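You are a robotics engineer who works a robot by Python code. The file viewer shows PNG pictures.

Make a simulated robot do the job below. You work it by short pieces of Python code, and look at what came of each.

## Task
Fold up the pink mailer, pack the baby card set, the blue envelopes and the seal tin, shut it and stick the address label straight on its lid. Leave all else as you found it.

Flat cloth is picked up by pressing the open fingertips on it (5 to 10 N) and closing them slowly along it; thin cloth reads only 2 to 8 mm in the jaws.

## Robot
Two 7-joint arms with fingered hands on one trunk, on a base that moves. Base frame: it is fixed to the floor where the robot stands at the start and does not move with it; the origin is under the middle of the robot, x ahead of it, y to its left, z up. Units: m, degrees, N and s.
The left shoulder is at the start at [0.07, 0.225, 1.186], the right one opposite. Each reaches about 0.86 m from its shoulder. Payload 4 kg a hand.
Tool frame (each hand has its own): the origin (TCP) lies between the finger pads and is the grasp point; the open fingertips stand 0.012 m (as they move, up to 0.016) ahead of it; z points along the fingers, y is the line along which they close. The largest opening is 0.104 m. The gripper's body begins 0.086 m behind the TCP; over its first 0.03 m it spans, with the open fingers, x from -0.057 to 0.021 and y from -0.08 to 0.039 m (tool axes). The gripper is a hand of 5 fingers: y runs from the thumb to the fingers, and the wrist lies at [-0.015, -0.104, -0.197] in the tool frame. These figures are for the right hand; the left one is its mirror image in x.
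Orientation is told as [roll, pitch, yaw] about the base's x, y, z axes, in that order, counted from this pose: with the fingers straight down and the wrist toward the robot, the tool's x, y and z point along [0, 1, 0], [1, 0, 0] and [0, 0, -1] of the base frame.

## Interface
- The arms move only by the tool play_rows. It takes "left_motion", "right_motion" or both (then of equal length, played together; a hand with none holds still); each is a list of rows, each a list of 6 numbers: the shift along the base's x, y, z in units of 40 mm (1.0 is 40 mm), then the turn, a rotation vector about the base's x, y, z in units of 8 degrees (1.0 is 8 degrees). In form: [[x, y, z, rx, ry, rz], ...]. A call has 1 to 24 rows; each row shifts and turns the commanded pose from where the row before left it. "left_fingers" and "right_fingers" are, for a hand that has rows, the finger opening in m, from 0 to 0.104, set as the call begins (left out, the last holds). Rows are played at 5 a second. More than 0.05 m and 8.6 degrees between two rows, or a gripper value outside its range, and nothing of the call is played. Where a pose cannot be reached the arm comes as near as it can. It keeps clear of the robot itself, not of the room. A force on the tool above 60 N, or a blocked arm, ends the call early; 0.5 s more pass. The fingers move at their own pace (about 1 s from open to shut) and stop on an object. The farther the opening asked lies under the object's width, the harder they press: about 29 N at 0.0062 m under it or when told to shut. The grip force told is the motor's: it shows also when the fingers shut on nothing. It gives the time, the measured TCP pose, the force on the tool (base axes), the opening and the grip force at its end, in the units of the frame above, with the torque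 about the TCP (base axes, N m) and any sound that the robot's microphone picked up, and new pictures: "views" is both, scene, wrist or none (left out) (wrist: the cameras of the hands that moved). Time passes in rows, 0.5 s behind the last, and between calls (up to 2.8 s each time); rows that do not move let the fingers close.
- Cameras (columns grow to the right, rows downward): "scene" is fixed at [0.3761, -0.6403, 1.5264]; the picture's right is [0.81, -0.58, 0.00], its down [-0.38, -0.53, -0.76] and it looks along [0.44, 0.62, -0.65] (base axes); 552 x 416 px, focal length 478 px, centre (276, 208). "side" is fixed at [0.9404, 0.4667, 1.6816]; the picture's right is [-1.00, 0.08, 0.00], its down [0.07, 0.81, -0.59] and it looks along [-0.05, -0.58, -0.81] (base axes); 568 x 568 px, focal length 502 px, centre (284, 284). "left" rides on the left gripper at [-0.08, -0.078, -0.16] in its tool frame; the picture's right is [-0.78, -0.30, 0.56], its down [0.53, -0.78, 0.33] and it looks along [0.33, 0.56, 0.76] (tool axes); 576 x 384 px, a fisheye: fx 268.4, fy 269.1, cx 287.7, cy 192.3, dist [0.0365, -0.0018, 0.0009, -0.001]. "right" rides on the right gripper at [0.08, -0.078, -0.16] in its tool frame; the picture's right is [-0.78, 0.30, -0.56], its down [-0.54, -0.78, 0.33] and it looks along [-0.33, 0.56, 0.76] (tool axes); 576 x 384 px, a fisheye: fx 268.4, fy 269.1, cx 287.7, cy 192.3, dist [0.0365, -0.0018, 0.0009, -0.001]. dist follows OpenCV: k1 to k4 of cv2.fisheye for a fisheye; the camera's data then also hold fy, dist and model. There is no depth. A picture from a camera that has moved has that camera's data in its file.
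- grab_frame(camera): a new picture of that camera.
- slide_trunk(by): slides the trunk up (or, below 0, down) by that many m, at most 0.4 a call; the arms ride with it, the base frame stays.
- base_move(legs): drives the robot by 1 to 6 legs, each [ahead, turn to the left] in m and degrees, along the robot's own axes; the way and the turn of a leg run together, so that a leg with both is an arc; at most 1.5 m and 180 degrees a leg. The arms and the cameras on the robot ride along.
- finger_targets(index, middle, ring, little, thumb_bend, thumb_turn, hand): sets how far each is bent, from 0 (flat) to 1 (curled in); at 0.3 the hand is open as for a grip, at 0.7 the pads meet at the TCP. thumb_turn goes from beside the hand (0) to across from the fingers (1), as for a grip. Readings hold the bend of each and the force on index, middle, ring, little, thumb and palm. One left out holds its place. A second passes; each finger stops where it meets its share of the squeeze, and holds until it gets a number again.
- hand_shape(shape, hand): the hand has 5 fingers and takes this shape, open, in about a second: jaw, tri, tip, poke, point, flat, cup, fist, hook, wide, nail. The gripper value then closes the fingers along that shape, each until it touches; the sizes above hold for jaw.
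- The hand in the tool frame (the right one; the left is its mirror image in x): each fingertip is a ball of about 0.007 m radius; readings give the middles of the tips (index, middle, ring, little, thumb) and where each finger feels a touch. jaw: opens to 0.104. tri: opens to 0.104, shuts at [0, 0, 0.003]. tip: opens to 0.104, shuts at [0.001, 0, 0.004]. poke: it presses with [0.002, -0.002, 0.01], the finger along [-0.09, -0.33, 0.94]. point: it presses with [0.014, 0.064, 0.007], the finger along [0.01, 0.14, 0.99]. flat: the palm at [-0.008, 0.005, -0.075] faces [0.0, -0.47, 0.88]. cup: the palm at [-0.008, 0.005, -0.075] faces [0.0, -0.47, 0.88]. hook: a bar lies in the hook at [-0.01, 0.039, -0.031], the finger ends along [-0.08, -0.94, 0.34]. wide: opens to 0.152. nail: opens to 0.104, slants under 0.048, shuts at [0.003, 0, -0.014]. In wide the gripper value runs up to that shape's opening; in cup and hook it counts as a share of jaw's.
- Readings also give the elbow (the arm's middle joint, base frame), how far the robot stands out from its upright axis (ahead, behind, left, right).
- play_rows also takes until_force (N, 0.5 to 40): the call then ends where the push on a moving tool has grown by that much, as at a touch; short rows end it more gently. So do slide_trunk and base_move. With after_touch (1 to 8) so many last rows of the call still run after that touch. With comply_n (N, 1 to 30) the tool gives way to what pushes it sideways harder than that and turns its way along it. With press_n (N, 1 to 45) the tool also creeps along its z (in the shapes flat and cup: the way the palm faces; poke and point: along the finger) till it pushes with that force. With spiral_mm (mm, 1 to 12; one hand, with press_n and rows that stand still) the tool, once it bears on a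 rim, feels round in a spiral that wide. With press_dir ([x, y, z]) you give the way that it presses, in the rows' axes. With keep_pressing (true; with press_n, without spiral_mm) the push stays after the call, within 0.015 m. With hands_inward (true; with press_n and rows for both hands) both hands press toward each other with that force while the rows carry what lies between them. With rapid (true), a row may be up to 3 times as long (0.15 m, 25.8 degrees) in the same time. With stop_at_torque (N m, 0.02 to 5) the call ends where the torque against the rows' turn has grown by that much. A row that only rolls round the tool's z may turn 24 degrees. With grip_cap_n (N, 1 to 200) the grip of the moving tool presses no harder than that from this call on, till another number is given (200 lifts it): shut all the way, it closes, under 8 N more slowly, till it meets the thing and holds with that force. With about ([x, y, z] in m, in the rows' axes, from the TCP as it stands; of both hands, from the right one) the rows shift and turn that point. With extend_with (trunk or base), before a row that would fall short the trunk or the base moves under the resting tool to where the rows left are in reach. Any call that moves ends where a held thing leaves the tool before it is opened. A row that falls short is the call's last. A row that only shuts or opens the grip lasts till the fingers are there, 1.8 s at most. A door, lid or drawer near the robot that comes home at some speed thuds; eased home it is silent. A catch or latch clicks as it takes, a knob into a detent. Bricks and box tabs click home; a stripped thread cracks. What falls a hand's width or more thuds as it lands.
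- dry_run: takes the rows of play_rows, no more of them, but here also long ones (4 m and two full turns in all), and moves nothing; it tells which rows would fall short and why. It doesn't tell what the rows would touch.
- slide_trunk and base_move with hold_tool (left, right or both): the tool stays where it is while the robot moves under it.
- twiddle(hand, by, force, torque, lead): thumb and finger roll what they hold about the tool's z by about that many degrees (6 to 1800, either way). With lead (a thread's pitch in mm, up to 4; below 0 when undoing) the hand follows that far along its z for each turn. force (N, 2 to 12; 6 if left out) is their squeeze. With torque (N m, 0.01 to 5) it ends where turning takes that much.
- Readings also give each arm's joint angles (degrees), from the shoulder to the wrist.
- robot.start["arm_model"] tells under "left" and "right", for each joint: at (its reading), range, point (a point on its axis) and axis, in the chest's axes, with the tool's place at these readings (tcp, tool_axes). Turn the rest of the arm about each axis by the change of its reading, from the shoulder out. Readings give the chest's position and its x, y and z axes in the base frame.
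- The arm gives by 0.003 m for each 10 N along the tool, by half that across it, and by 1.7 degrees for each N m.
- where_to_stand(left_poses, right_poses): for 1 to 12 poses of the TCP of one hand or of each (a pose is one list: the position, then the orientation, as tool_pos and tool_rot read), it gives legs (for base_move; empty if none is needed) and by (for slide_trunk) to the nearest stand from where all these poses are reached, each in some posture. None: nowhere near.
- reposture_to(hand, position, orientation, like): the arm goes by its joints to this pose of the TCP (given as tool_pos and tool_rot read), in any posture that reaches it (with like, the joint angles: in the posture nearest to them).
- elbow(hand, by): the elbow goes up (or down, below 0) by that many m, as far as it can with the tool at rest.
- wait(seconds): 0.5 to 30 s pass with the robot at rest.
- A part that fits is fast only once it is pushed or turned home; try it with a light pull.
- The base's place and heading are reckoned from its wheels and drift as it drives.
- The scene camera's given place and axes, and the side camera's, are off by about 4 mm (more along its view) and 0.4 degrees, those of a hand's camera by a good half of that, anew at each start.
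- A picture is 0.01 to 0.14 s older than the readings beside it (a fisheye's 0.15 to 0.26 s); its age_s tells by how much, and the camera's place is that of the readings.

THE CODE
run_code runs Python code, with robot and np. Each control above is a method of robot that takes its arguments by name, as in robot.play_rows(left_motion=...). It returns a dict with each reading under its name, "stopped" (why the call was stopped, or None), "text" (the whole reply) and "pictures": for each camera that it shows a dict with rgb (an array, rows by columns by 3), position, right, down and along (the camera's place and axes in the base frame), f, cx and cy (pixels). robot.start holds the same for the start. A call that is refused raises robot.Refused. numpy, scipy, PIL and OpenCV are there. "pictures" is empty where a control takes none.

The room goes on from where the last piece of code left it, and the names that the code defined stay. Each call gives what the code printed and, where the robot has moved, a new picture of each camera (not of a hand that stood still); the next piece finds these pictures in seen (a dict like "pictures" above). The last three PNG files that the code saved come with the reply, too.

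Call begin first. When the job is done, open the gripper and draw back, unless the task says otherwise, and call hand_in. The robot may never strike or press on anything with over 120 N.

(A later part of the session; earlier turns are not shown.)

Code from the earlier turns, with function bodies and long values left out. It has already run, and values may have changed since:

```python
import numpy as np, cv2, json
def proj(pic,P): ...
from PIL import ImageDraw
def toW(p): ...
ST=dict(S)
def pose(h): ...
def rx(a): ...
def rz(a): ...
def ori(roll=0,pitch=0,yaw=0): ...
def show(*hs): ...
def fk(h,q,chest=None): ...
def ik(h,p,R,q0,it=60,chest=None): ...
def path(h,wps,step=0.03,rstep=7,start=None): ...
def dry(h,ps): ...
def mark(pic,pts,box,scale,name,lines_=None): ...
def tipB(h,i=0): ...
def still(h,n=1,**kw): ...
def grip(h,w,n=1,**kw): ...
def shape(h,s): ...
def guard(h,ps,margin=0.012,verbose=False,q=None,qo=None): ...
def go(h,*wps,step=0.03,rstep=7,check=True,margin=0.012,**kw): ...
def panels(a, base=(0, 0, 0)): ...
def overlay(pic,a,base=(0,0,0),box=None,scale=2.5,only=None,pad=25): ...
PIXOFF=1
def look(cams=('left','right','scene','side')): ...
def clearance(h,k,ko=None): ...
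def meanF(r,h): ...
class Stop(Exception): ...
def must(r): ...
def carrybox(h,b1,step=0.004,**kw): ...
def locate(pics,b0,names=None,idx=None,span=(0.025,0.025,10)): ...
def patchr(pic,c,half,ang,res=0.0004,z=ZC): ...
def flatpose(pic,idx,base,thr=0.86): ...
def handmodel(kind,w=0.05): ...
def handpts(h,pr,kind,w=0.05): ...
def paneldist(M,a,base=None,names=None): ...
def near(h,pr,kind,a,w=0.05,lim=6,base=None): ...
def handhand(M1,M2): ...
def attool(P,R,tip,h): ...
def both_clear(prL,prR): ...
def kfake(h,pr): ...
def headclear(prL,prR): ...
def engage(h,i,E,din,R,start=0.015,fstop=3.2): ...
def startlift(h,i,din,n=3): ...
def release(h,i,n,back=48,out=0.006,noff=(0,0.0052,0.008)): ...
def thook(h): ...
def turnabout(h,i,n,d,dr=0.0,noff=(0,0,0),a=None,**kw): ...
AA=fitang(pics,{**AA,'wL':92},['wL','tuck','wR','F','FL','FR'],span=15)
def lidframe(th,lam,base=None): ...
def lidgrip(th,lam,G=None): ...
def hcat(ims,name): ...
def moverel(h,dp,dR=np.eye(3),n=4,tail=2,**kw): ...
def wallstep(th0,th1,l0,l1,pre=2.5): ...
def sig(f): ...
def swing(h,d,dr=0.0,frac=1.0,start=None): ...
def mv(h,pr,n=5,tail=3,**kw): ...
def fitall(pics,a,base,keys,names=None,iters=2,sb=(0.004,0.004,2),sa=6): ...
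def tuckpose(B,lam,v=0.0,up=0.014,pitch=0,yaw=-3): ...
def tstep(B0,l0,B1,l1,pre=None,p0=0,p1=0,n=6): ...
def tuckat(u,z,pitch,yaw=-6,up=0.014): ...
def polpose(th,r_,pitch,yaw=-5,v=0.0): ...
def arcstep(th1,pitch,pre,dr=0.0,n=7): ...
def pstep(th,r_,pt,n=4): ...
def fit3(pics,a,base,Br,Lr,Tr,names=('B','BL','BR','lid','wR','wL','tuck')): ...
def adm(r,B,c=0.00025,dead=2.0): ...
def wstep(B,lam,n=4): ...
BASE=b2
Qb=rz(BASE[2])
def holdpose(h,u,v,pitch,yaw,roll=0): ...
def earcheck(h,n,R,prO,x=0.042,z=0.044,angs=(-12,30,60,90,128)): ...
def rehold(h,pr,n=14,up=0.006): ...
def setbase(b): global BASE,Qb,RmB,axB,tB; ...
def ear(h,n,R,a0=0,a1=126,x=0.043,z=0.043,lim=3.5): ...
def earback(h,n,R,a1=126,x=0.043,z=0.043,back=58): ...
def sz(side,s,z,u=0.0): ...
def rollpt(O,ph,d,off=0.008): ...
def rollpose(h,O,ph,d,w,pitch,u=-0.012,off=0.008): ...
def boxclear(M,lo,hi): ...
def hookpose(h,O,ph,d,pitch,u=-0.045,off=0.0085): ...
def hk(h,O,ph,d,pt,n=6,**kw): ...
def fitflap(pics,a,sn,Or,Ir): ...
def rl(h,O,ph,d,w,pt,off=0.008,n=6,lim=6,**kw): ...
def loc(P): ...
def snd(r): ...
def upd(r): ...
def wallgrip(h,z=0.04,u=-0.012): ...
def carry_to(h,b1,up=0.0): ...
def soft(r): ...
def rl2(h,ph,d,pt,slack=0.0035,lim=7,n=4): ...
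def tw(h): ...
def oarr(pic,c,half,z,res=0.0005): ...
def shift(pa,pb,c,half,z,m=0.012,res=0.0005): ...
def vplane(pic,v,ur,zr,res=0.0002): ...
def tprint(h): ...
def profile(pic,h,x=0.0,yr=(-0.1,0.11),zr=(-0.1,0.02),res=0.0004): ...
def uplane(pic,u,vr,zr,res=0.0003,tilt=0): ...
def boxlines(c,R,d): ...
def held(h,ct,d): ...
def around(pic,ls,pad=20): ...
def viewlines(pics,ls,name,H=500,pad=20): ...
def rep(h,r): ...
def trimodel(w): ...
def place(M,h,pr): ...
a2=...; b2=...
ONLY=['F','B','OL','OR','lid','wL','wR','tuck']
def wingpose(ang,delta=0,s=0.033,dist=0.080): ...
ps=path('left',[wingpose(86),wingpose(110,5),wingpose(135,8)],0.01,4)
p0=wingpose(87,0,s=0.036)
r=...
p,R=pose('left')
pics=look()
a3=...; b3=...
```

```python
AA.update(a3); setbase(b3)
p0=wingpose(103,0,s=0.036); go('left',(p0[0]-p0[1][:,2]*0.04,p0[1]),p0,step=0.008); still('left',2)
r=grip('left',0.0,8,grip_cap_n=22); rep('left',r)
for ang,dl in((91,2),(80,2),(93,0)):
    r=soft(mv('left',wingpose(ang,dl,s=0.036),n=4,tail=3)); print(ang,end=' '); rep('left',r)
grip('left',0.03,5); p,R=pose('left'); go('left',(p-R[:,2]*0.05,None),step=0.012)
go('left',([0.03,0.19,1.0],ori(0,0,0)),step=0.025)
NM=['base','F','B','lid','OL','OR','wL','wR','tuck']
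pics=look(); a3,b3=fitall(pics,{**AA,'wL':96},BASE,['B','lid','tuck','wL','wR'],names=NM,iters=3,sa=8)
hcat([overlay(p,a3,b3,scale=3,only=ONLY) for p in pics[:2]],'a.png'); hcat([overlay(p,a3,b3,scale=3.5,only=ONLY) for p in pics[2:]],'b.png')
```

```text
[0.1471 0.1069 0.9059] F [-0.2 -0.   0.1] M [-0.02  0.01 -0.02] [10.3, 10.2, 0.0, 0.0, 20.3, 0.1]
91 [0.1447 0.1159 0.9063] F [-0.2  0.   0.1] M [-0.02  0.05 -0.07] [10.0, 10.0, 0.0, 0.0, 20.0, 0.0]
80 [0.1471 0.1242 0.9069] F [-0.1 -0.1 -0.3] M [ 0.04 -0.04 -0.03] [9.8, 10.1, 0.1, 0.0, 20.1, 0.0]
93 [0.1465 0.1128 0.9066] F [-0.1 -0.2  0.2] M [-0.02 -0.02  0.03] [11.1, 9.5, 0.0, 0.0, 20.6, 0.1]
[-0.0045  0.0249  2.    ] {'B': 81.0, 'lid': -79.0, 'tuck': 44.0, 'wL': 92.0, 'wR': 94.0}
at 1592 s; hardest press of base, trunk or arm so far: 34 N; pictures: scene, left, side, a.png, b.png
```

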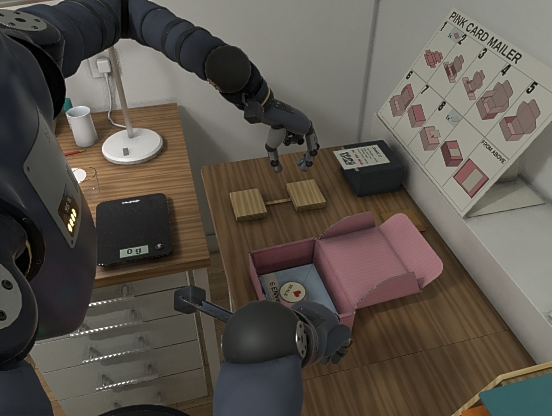

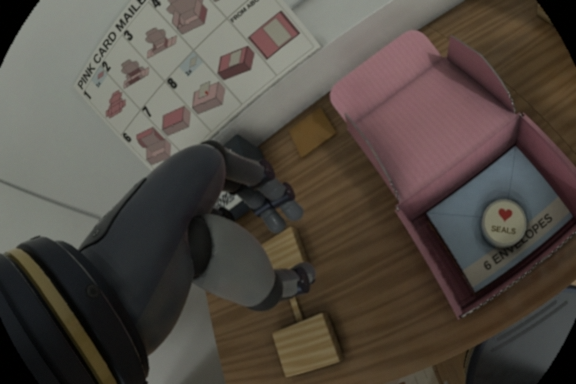

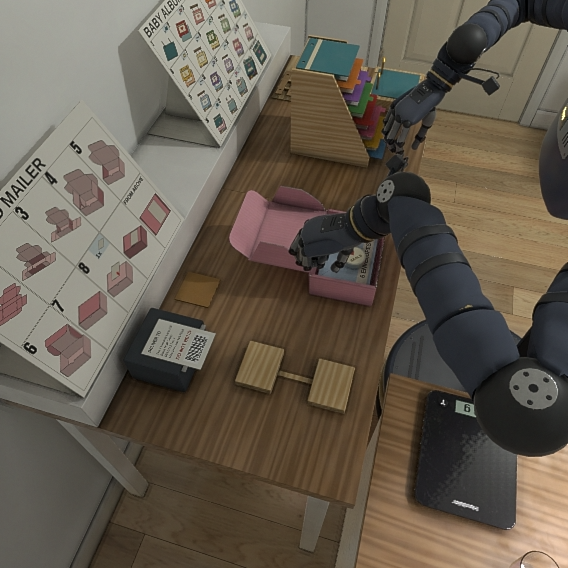

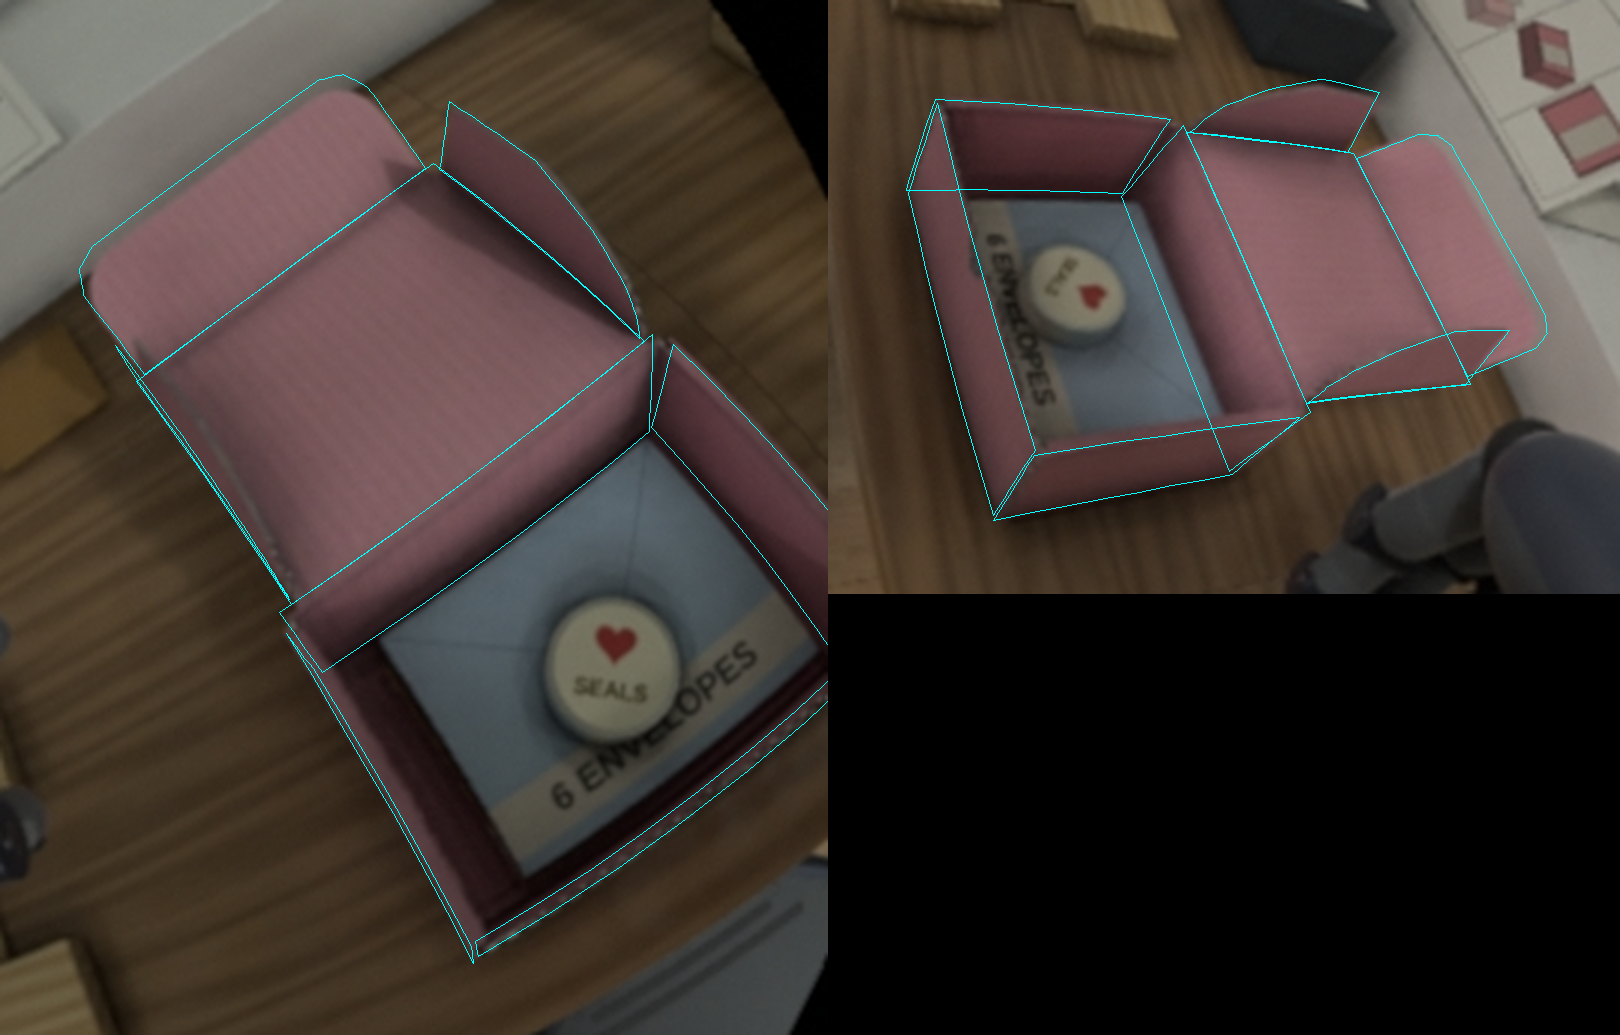

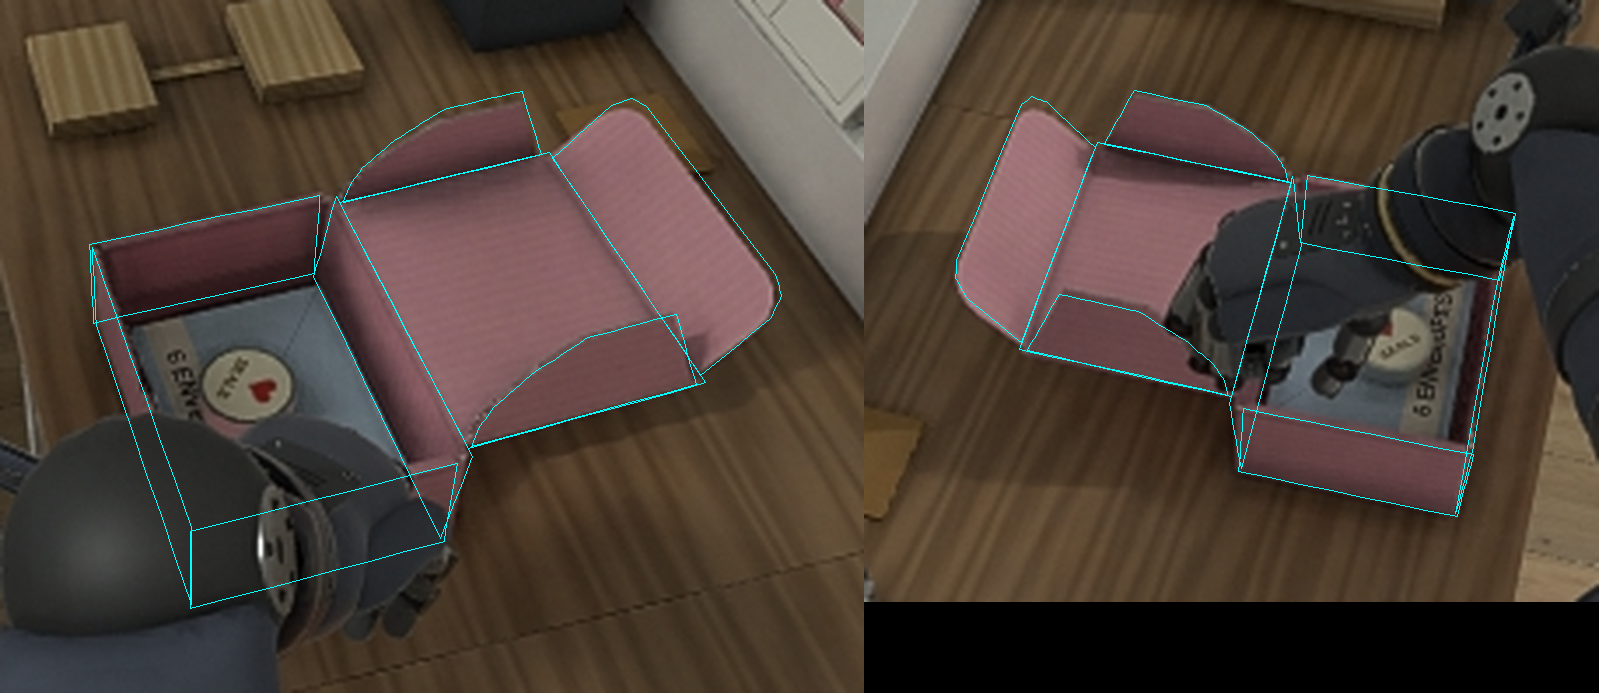

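```python
AA.update(a3); setbase(b3)
def cands(pic,name,angs,a=None,H=600,pad=10,base=None):
    a=a or AA; ims=[]; base=base or BASE
    P=np.vstack([panels({**a,name:x},base)[name][1] for x in angs]); uv=proj(pic,toW(P)); Hh,W=pic['rgb'].shape[:2]
    box=(int(max(0,uv[:,0].min()-pad)),int(max(0,uv[:,1].min()-pad)),int(min(W,uv[:,0].max()+pad)),int(min(Hh,uv[:,1].max()+pad)))
    sc=H/max(box[2]-box[0],box[3]-box[1]); im=mark(pic,[],box,sc,None,None); d=ImageDraw.Draw(im)
    for x,c in zip(angs,('cyan','yellow','lime','orange','white')):
        pts=panels({**a,name:x},base)[name][1]
        for i in range(len(pts)):
            for t in np.linspace(0,1,5)[:-1]:
                X,Y=(proj(pic,toW(pts[i]+(pts[(i+1)%len(pts)]-pts[i])*t))+0.5*PIXOFF-np.array(box[:2]))*sc; d.ellipse([X-1.2,Y-1.2,X+1.2,Y+1.2],fill=c)
    return im
hcat([cands(p,'wL',(92,98,104)) for p in (pics[0],pics[1],pics[2])],'a.png')
hcat([cands(p,'tuck',(32,38,44),H=450) for p in pics],'b.png')
```

```text
at 1592 s; hardest press of base, trunk or arm so far: 34 N; pictures: a.png, b.png
```

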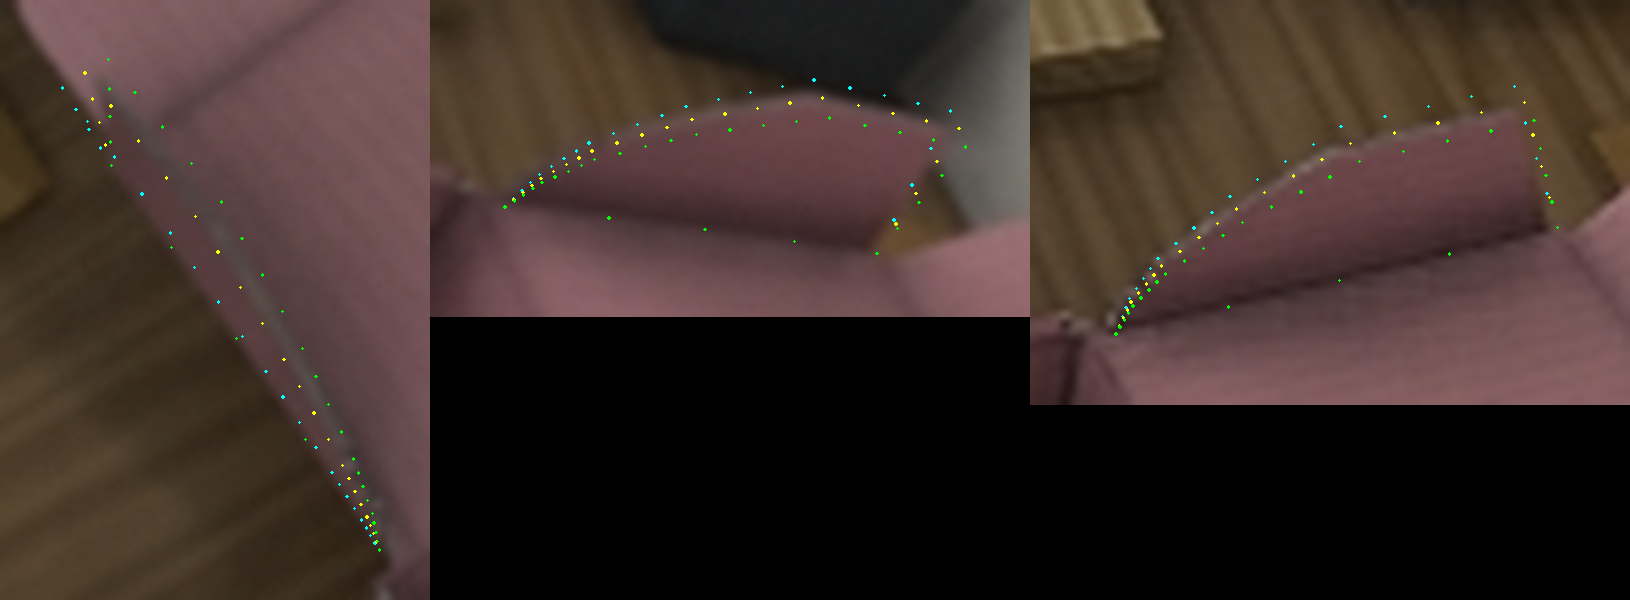

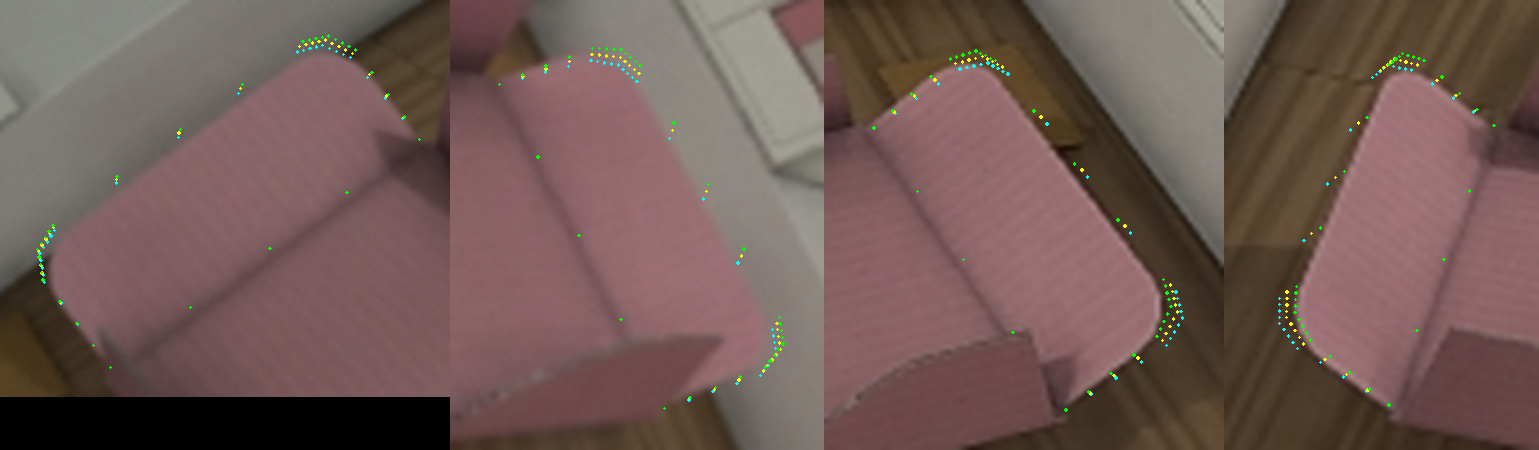

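```python
AA.update(wL=98.0,B=83.5,lid=-81.5,tuck=38.0)
def cfg(lam,tau,B=None):
    B=AA['B'] if B is None else B; return {**AA,'B':B,'lid':lam-B,'tuck':tau}
def handR(ah,yaw=0):
    # hand axis (from tips to wrist) at angle ah from +u; thumb on the side of greater angle
    a=np.radians(ah); z=-np.array([np.cos(a),0,np.sin(a)]); y=np.array([np.sin(a),0,-np.cos(a)])
    return Qb@rz(yaw)@np.stack([np.cross(y,z),y,z],1)
def tippose(lam,tau,ah,B=None,d=0.045,v=0.0):
    (Rm,t),_=panels(cfg(lam,tau,B),BASE)['tuck']; R=handR(ah)
    return (t+Rm[:,0]*d+Qb@np.array([0,v,0])-R[:,2]*0.004,R)
SEQ=[(2,38,68,83.5),(15,40,72,84),(30,42,80,86),(45,44,92,88),(55,48,103,89),(57,65,118,89),(58,85,135,89),(58,106,152,89),(75,88,150,90),(95,78,155,90),(110,76,163,90),(118,74,168,90)]
q=ST['left_joint angles']; kR=fk('right',ST['right_joint angles'])
for s in SEQ:
    pr=tippose(*s); q,e,k=ik('left',*pr,q,300); c=clearance('left',k,kR)
    print(s,np.round(pr[0],3),round(e,4),np.round(q).astype(int),'clr',round(c[0],3),c[1:],{n:x for n,x in paneldist(place(trimodel(0.004),'left',pr),cfg(s[0],s[1],s[3])).items() if x[0]<25 and n!='tuck'})
print([ (j['range']) for j in robot.start['arm_model']['left']['joints']] if 'joints' in robot.start['arm_model']['left'] else robot.start['arm_model']['left'].keys())
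```

```text
(2, 38, 68, 83.5) [0.232 0.033 0.901] 0.0 [ 73  10 -81  48  64 -72  41] clr 0.051 ('palm', 'ledge') {}
(15, 40, 72, 84) [0.218 0.033 0.938] 0.0 [ 75  17 -82  63  61 -74  50] clr 0.072 ('palm', 'board') {}
(30, 42, 80, 86) [0.191 0.032 0.975] 0.0 [ 77  24 -83  83  54 -77  62] clr 0.11 ('palm', 'board') {}
(45, 44, 92, 88) [0.154 0.03  1.004] 0.0 [ 77  31 -85 103  41 -80  76] clr 0.159 ('cam', 'right palm') {}
(55, 48, 103, 89) [0.124 0.029 1.017] 0.0 [ 76  34 -88 116  27 -85  86] clr 0.124 ('cam', 'right palm') {}
(57, 65, 118, 89) [0.106 0.029 1.014] 0.0 [ 72  34 -95 124   4 -91  95] clr 0.086 ('cam', 'right palm') {}
(58, 85, 135, 89) [0.091 0.028 1.003] 0.0 [  66   32 -105  124  -24  -97  102] clr 0.069 ('cam', 'right palm') {}
(58, 106, 152, 89) [0.083 0.028 0.988] 0.0 [  61   29 -114  115  -47 -104  108] clr 0.088 ('cam', 'right palm') {}
(75, 88, 150, 90) [0.048 0.027 1.004] 0.0 [  60   29 -115  123  -47 -108  103] clr 0.094 ('cam', 'right palm') {}
(95, 78, 155, 90) [0.002 0.025 0.999] 0.0002 [  53   28 -118  124  -61 -114   99] clr 0.127 ('cam', 'right palm') {}
(110, 76, 163, 90) [-0.031  0.024  0.982] 0.0002 [  43   28 -117  117  -78 -114   97] clr 0.137 ('wrist', 'table') {}
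(118, 74, 168, 90) [-0.047  0.023  0.969] 0.0002 [  38   27 -116  112  -86 -114   98] clr 0.121 ('wrist', 'table') {}
dict_keys(['at', 'range', 'point', 'axis', 'slides', 'tcp', 'tool_axes'])
at 1592 s; hardest press of base, trunk or arm so far: 34 N; pictures: none, as the robot has not moved
```

```python
print(robot.start['arm_model']['left']['range'])
go('right',([-0.06,-0.22,0.93],ori(0,0,60)),step=0.025)
grip('left',0.044,4,grip_cap_n=9)
p0=tippose(2,38,70)
r=go('left',([0.15,0.06,1.03],handR(85)),(p0[0]+[0.0,0,0.07],p0[1]),(p0[0]-p0[1][:,2]*0.025,p0[1]),step=0.02,margin=0.01)
r=go('left',p0,step=0.005,until_force=1.5); still('left',2); show('left'); tprint('left')
pics=look(); hcat([overlay(p,AA,BASE,scale=3,only=ONLY) for p in pics[:2]],'a.png')
print(dry('left',path('left',[tippose(*s) for s in SEQ[1:]],0.03,7)))
```

```text
[[-66.0, 170.0], [-23.0, 147.0], [-147.0, 147.0], [2.0, 144.0], [-164.0, 164.0], [-115.0, 115.0], [-172.0, 172.0]]
left p [0.2329 0.0319 0.9034] rpy [ 0.1 20.   2.3] F [-0.1  1.4 -0.5] w 0.0434 ff [0.0, 0.1, 0.1, 0.0, 0.1, 0.1] q [ 73  12 -82  51  62 -71  44]
ff [0.0, 0.1, 0.1, 0.0, 0.1, 0.1] w 0.0434 tips [[0.2595, 0.0238, 0.8901], [0.2587, 0.0414, 0.89], [0.2444, 0.0572, 0.9581], [0.2044, 0.0309, 0.9116]]
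touch [[0.2333, 0.024, 0.8997], [0.2323, 0.0417, 0.9004], None, [0.2309, 0.0338, 0.9011]]
every row is in reach
left fingertips at the last pose, as now bent (base frame): [[0.701, -0.208, 0.997], [0.707, -0.191, 0.997], [0.651, -0.153, 0.974], [0.648, -0.14, 0.975], [0.691, -0.194, 0.939]]
at 1601 s; hardest press of base, trunk or arm so far: 34 N; pictures: scene, right, left, side, a.png
```

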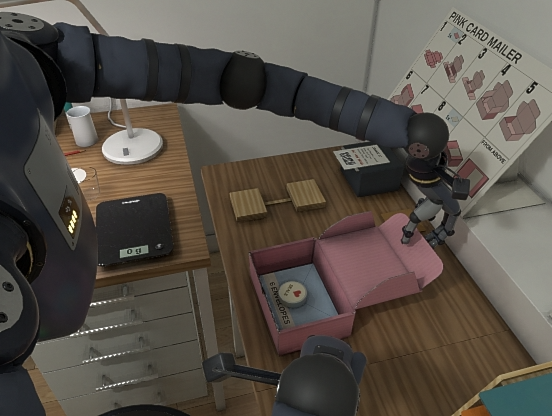

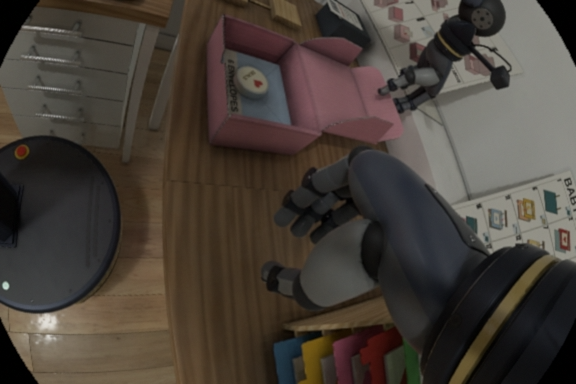

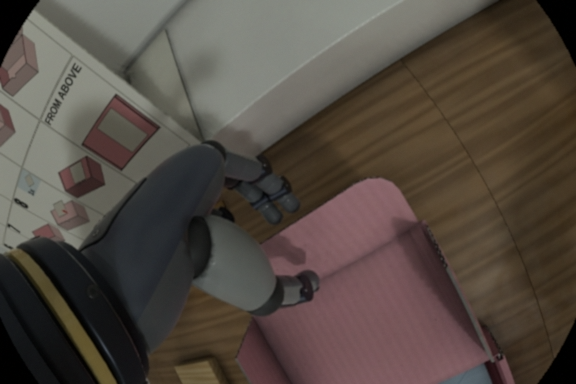

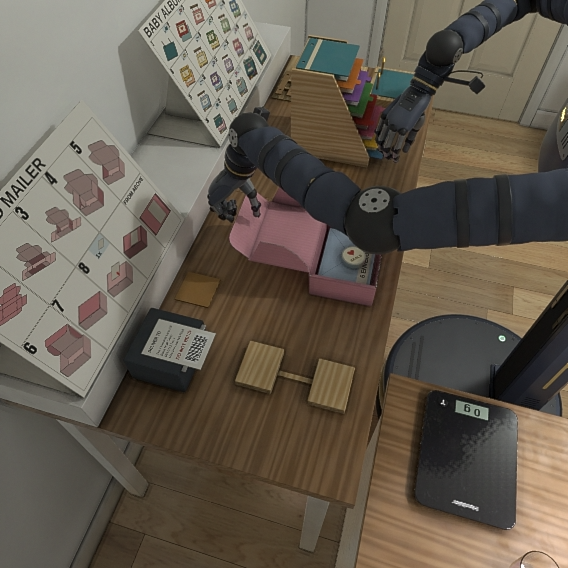

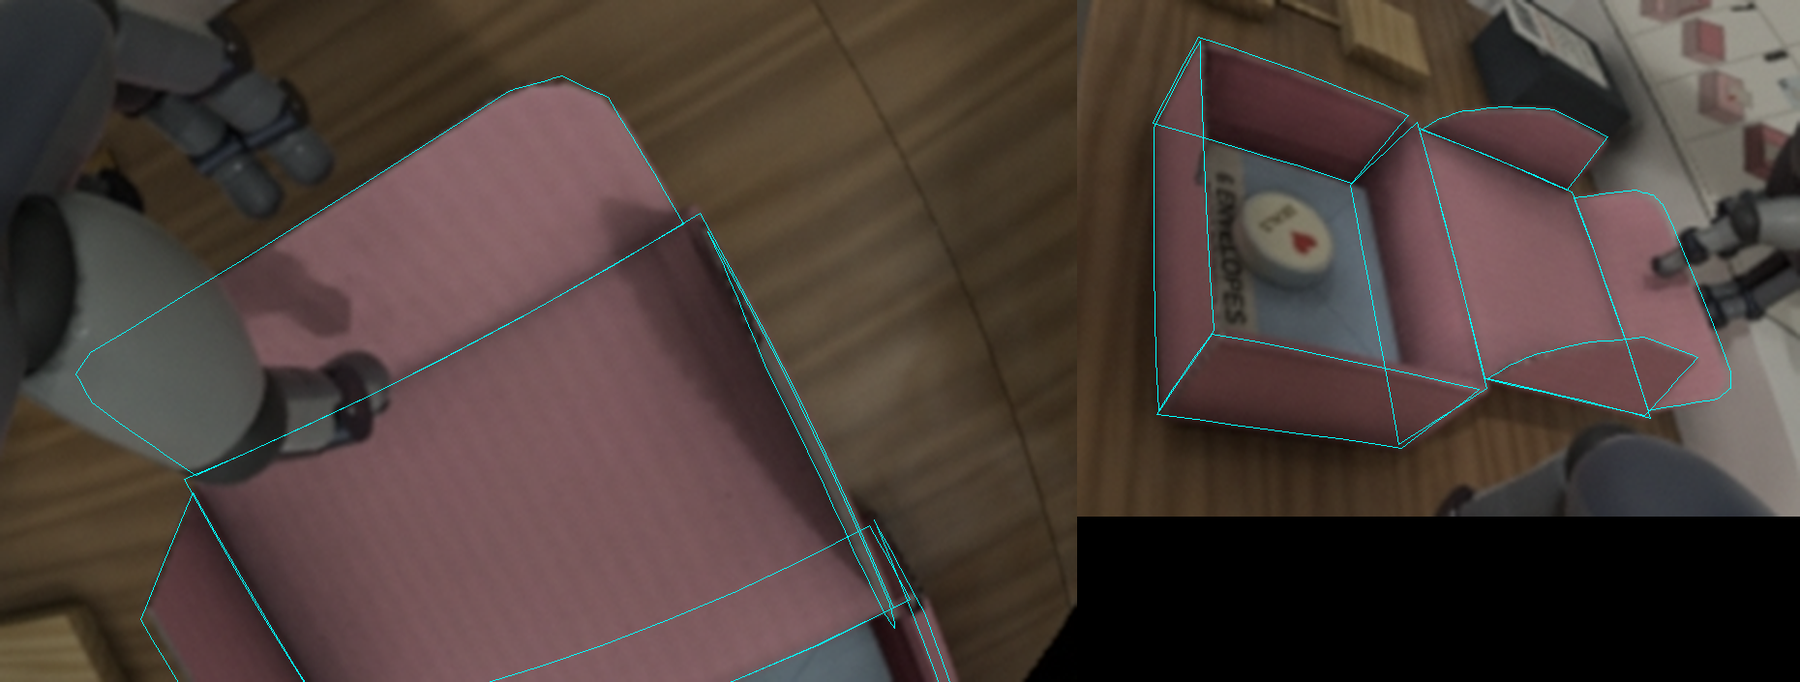

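```python
r=grip('left',0.0,8,grip_cap_n=12); rep('left',r); tprint('left')
for s in [(8,39,71,84),(17,40,74,84),(30,42,81,86),(43,44,91,87),(54,48,103,88)]:
    r=soft(mv('left',tippose(*s),n=6,tail=3)); print(s,end=' '); rep('left',r)
    if np.linalg.norm(meanF(r,'left'))>5: break
pics=look(); a3,b3=fitall(pics,cfg(s[0],s[1],s[3]),BASE,['B','lid','tuck'],names=NM,iters=3,sa=6)
hcat([overlay(p,a3,b3,scale=3,only=ONLY) for p in pics[:2]],'a.png'); hcat([overlay(p,a3,b3,scale=3.5,only=ONLY) for p in pics[2:]],'b.png')
```

```text
[0.2327 0.032  0.9036] F [-0.1  0.1  0.1] M [-0.    0.05 -0.03] [4.3, 6.6, 0.0, 0.1, 11.3, 0.0]
ff [4.3, 6.6, 0.0, 0.1, 11.3, 0.0] w 0.0 tips [[0.237, 0.0238, 0.8976], [0.2349, 0.0411, 0.8975], [0.249, 0.0575, 0.9656], [0.225, 0.0319, 0.9034]]
touch [[0.2348, 0.0244, 0.902], [0.2324, 0.0416, 0.8998], None, [0.2288, 0.0322, 0.8999]]
(8, 39, 71, 84) [0.2272 0.0348 0.9189] F [0.3 0.5 0.1] M [ 0.02 -0.   -0.02] [3.8, 7.2, 0.0, 0.0, 10.8, 0.0]
(17, 40, 74, 84) [0.2149 0.0327 0.9429] F [0.2 0.6 0.1] M [ 0.   -0.01 -0.04] [3.8, 7.7, 0.0, 0.0, 11.0, 0.0]
(30, 42, 81, 86) [0.1922 0.0312 0.976 ] F [ 0.   0.3 -0.3] M [ 0.01  0.02 -0.02] [3.7, 7.6, 0.0, 0.0, 11.0, 0.1]
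(43, 44, 91, 87) [0.1591 0.0307 1.0013] F [0.7 0.5 0.2] M [ 0.02 -0.   -0.05] [4.0, 7.7, 0.1, 0.0, 11.1, 0.0]
(54, 48, 103, 88) [0.1287 0.0282 1.0161] F [ 0.4 -0.1  0.7] M [-0.   -0.04 -0.02] [4.3, 6.8, 0.1, 0.0, 10.7, 0.1]
[-0.01    0.0199  3.75  ] {'B': 88.0, 'lid': -35.0, 'tuck': 43.0}
at 1615 s; hardest press of base, trunk or arm so far: 34 N; pictures: scene, left, side, a.png, b.png
```

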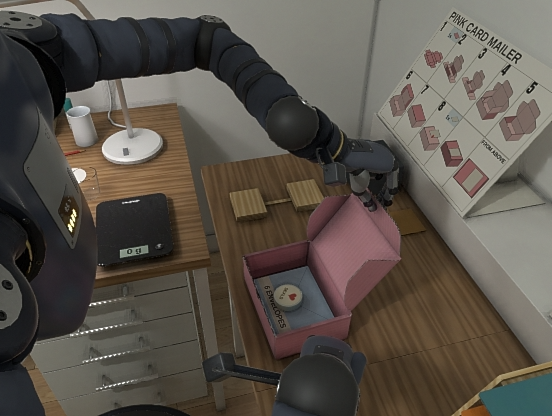

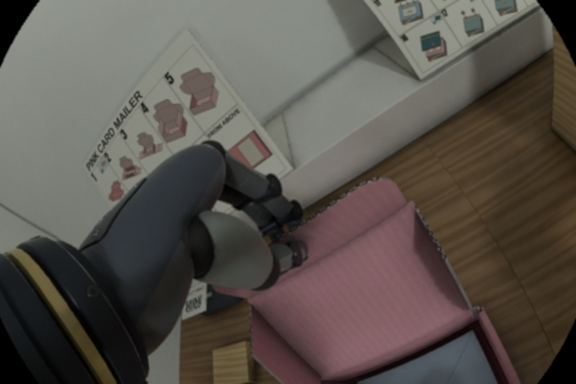

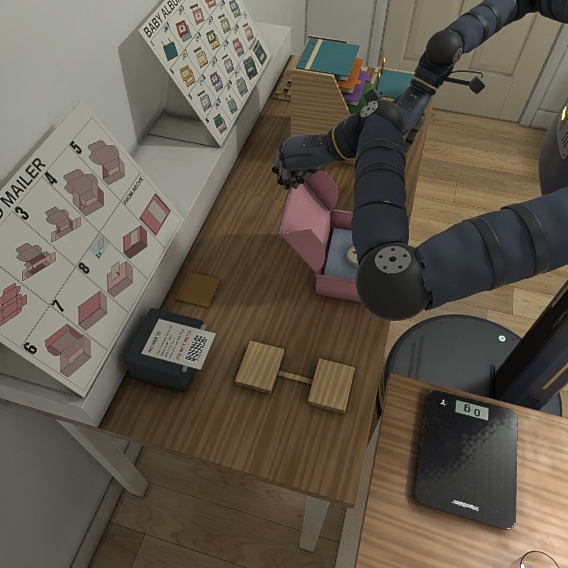

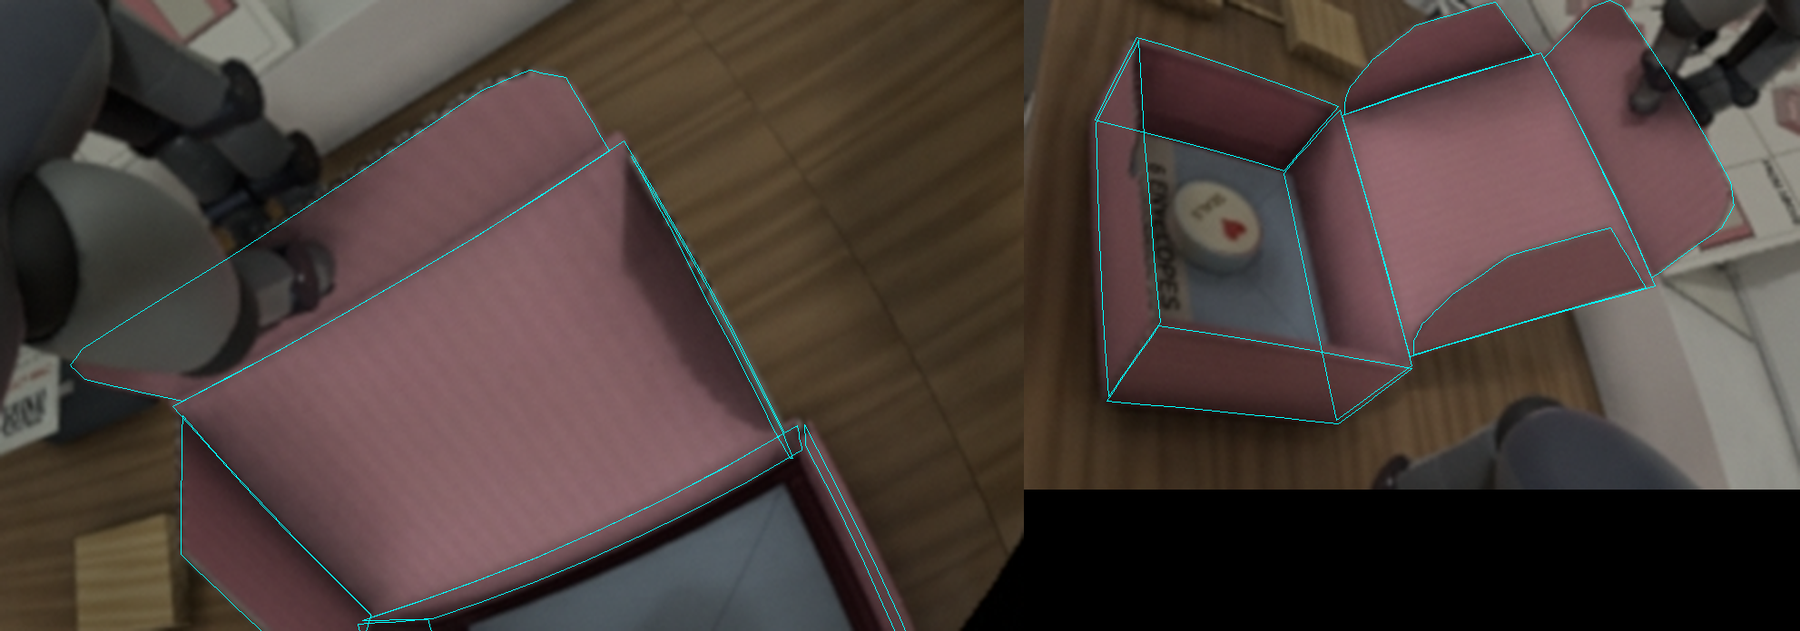

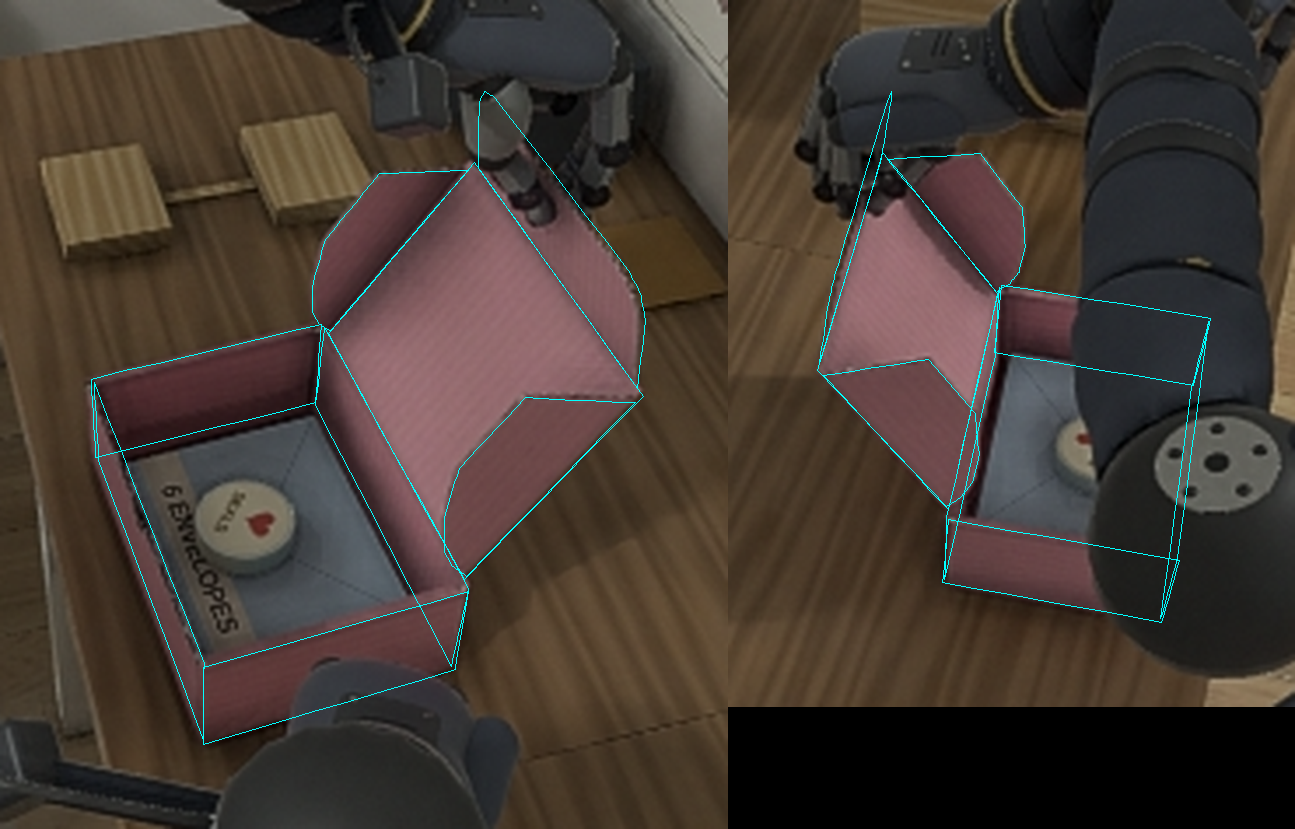

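```python
AA.update(a3); setbase(b3)
(Rm,t),_=panels(AA,BASE)['tuck']; mid=(tipB('left',0)+tipB('left',1))/4+tipB('left',4)/2; print(np.round(Rm.T@(mid-t),4))
for s in [(61,53,115,89),(68,63,127,89),(73,76,140,90),(75,90,150,90),(75,106,159,90)]:
    r=soft(mv('left',tippose(*s,d=0.045),n=6,tail=3)); print(s,end=' '); rep('left',r)
    if np.linalg.norm(meanF(r,'left'))>6: break
pics=look(); a3,b3=fitall(pics,cfg(s[0],s[1],s[3]),BASE,['B','lid','tuck'],names=NM,iters=3,sa=6)
hcat([overlay(p,a3,b3,scale=3,only=ONLY) for p in pics[:2]],'a.png'); hcat([overlay(p,a3,b3,scale=3.5,only=ONLY) for p in pics[2:]],'b.png'); show('left')
```

```text
[ 0.0463 -0.0012  0.0006]
(61, 53, 115, 89) [0.0972 0.0275 1.022 ] F [0.5 0.  0.4] M [ 0.01  0.03 -0.01] [4.1, 7.2, 0.1, 0.0, 10.8, 0.0]
(68, 63, 127, 89) [0.0734 0.0262 1.021 ] F [ 0.7 -0.1  1.6] M [ 0.07 -0.02  0.02] [4.3, 8.0, 0.0, 0.1, 10.9, 0.0]
(73, 76, 140, 90) [0.05   0.024  1.0129] F [ 0.7 -1.1  2.6] M [ 0.03 -0.04  0.03] [4.4, 9.8, 0.0, 0.1, 11.4, 0.0]
(75, 90, 150, 90) [0.0424 0.0228 1.0033] F [0.8 0.2 3.6] M [ 0.05 -0.09  0.05] [4.5, 10.9, 0.1, 0.0, 12.1, 0.1]
(75, 106, 159, 90) [0.0391 0.0217 0.9905] F [ 1.4 -0.2  5.4] M [ 0.09 -0.2   0.07] [4.6, 13.9, 0.0, 0.1, 12.7, 0.1]
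[-0.015   0.0194  6.75  ] {'B': 90.0, 'lid': -17.0, 'tuck': 108.0}
left p [0.039  0.0216 0.9905] rpy [ -0.6 -69.4   4.4] F [0.8 0.4 6.6] w 0.0 ff [4.7, 13.8, 0.1, 0.1, 12.7, 0.0] q [  41   30 -101  115  -70 -100   98]
at 1625 s; hardest press of base, trunk or arm so far: 34 N; pictures: scene, left, side, a.png, b.png
```

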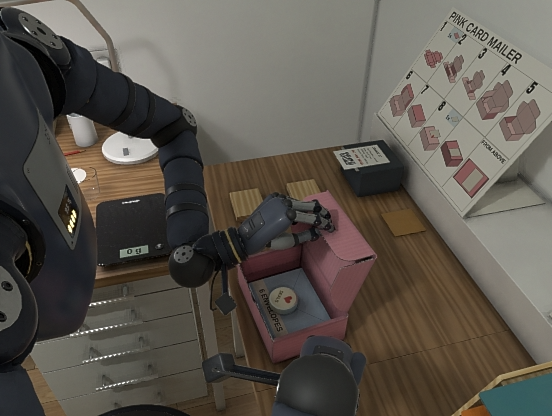

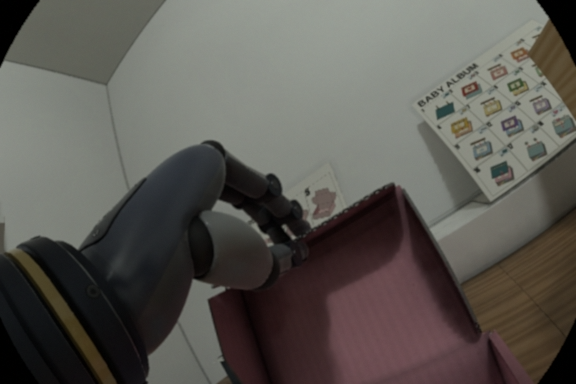

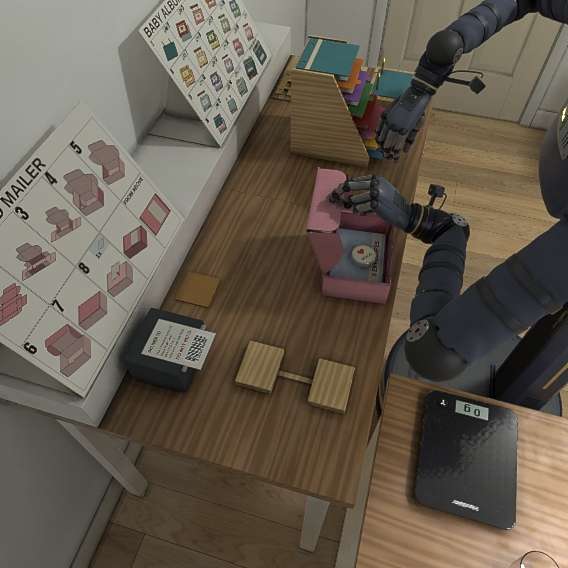

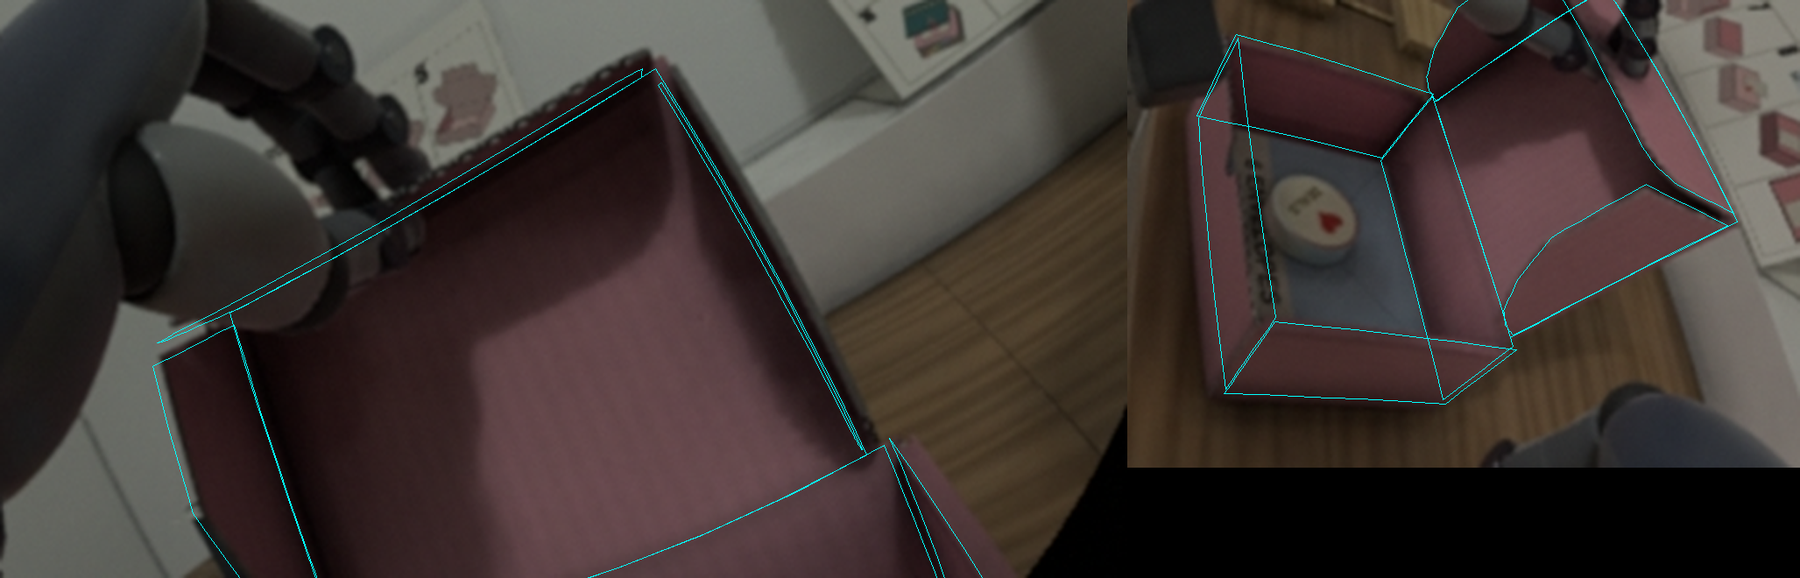

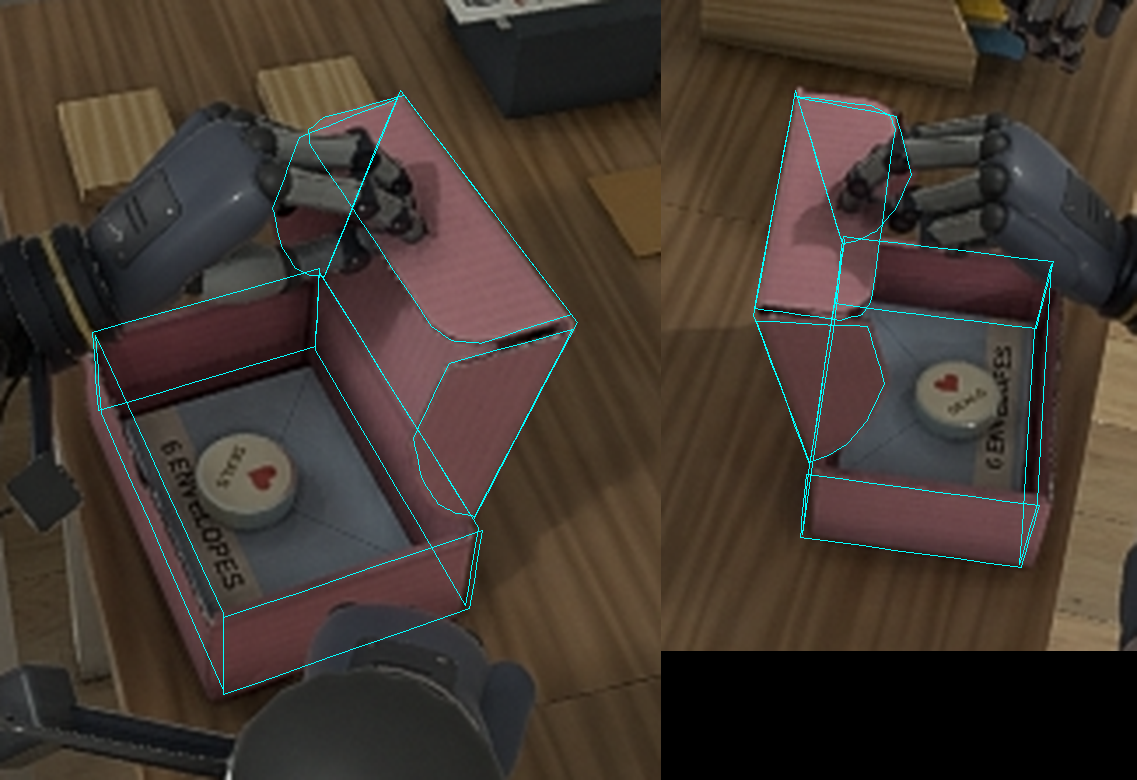

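```python
a3,b3=fitall(pics,a3,(-0.021,0.019,6.0),['B','lid','tuck','F'],names=NM,iters=3,sa=6)
hcat([overlay(p,a3,b3,scale=3,only=ONLY) for p in pics[:2]],'a.png'); hcat([overlay(p,a3,b3,scale=3.5,only=ONLY) for p in pics[2:]],'b.png')
(Rm,t),_=panels(a3,b3)['tuck']; mid=(tipB('left',0)+tipB('left',1))/4+tipB('left',4)/2; print(np.round(Rm.T@(mid-t),4)); tprint('left')
```

```text
[-0.0175  0.019   6.75  ] {'B': 89.0, 'lid': -17.0, 'tuck': 108.0, 'F': 84.0}
[ 0.0468 -0.0042 -0.0021]
ff [4.7, 13.8, 0.1, 0.1, 12.7, 0.0] w 0.0 tips [[0.044, 0.0127, 0.9948], [0.0456, 0.0311, 0.9941], [-0.0248, 0.0429, 1.0095], [0.039, 0.0217, 0.9828]]
touch [[0.0458, 0.0126, 0.9899], [0.0478, 0.0293, 0.9903], None, [0.0379, 0.0216, 0.9894]]
at 1625 s; hardest press of base, trunk or arm so far: 34 N; pictures: a.png, b.png
```

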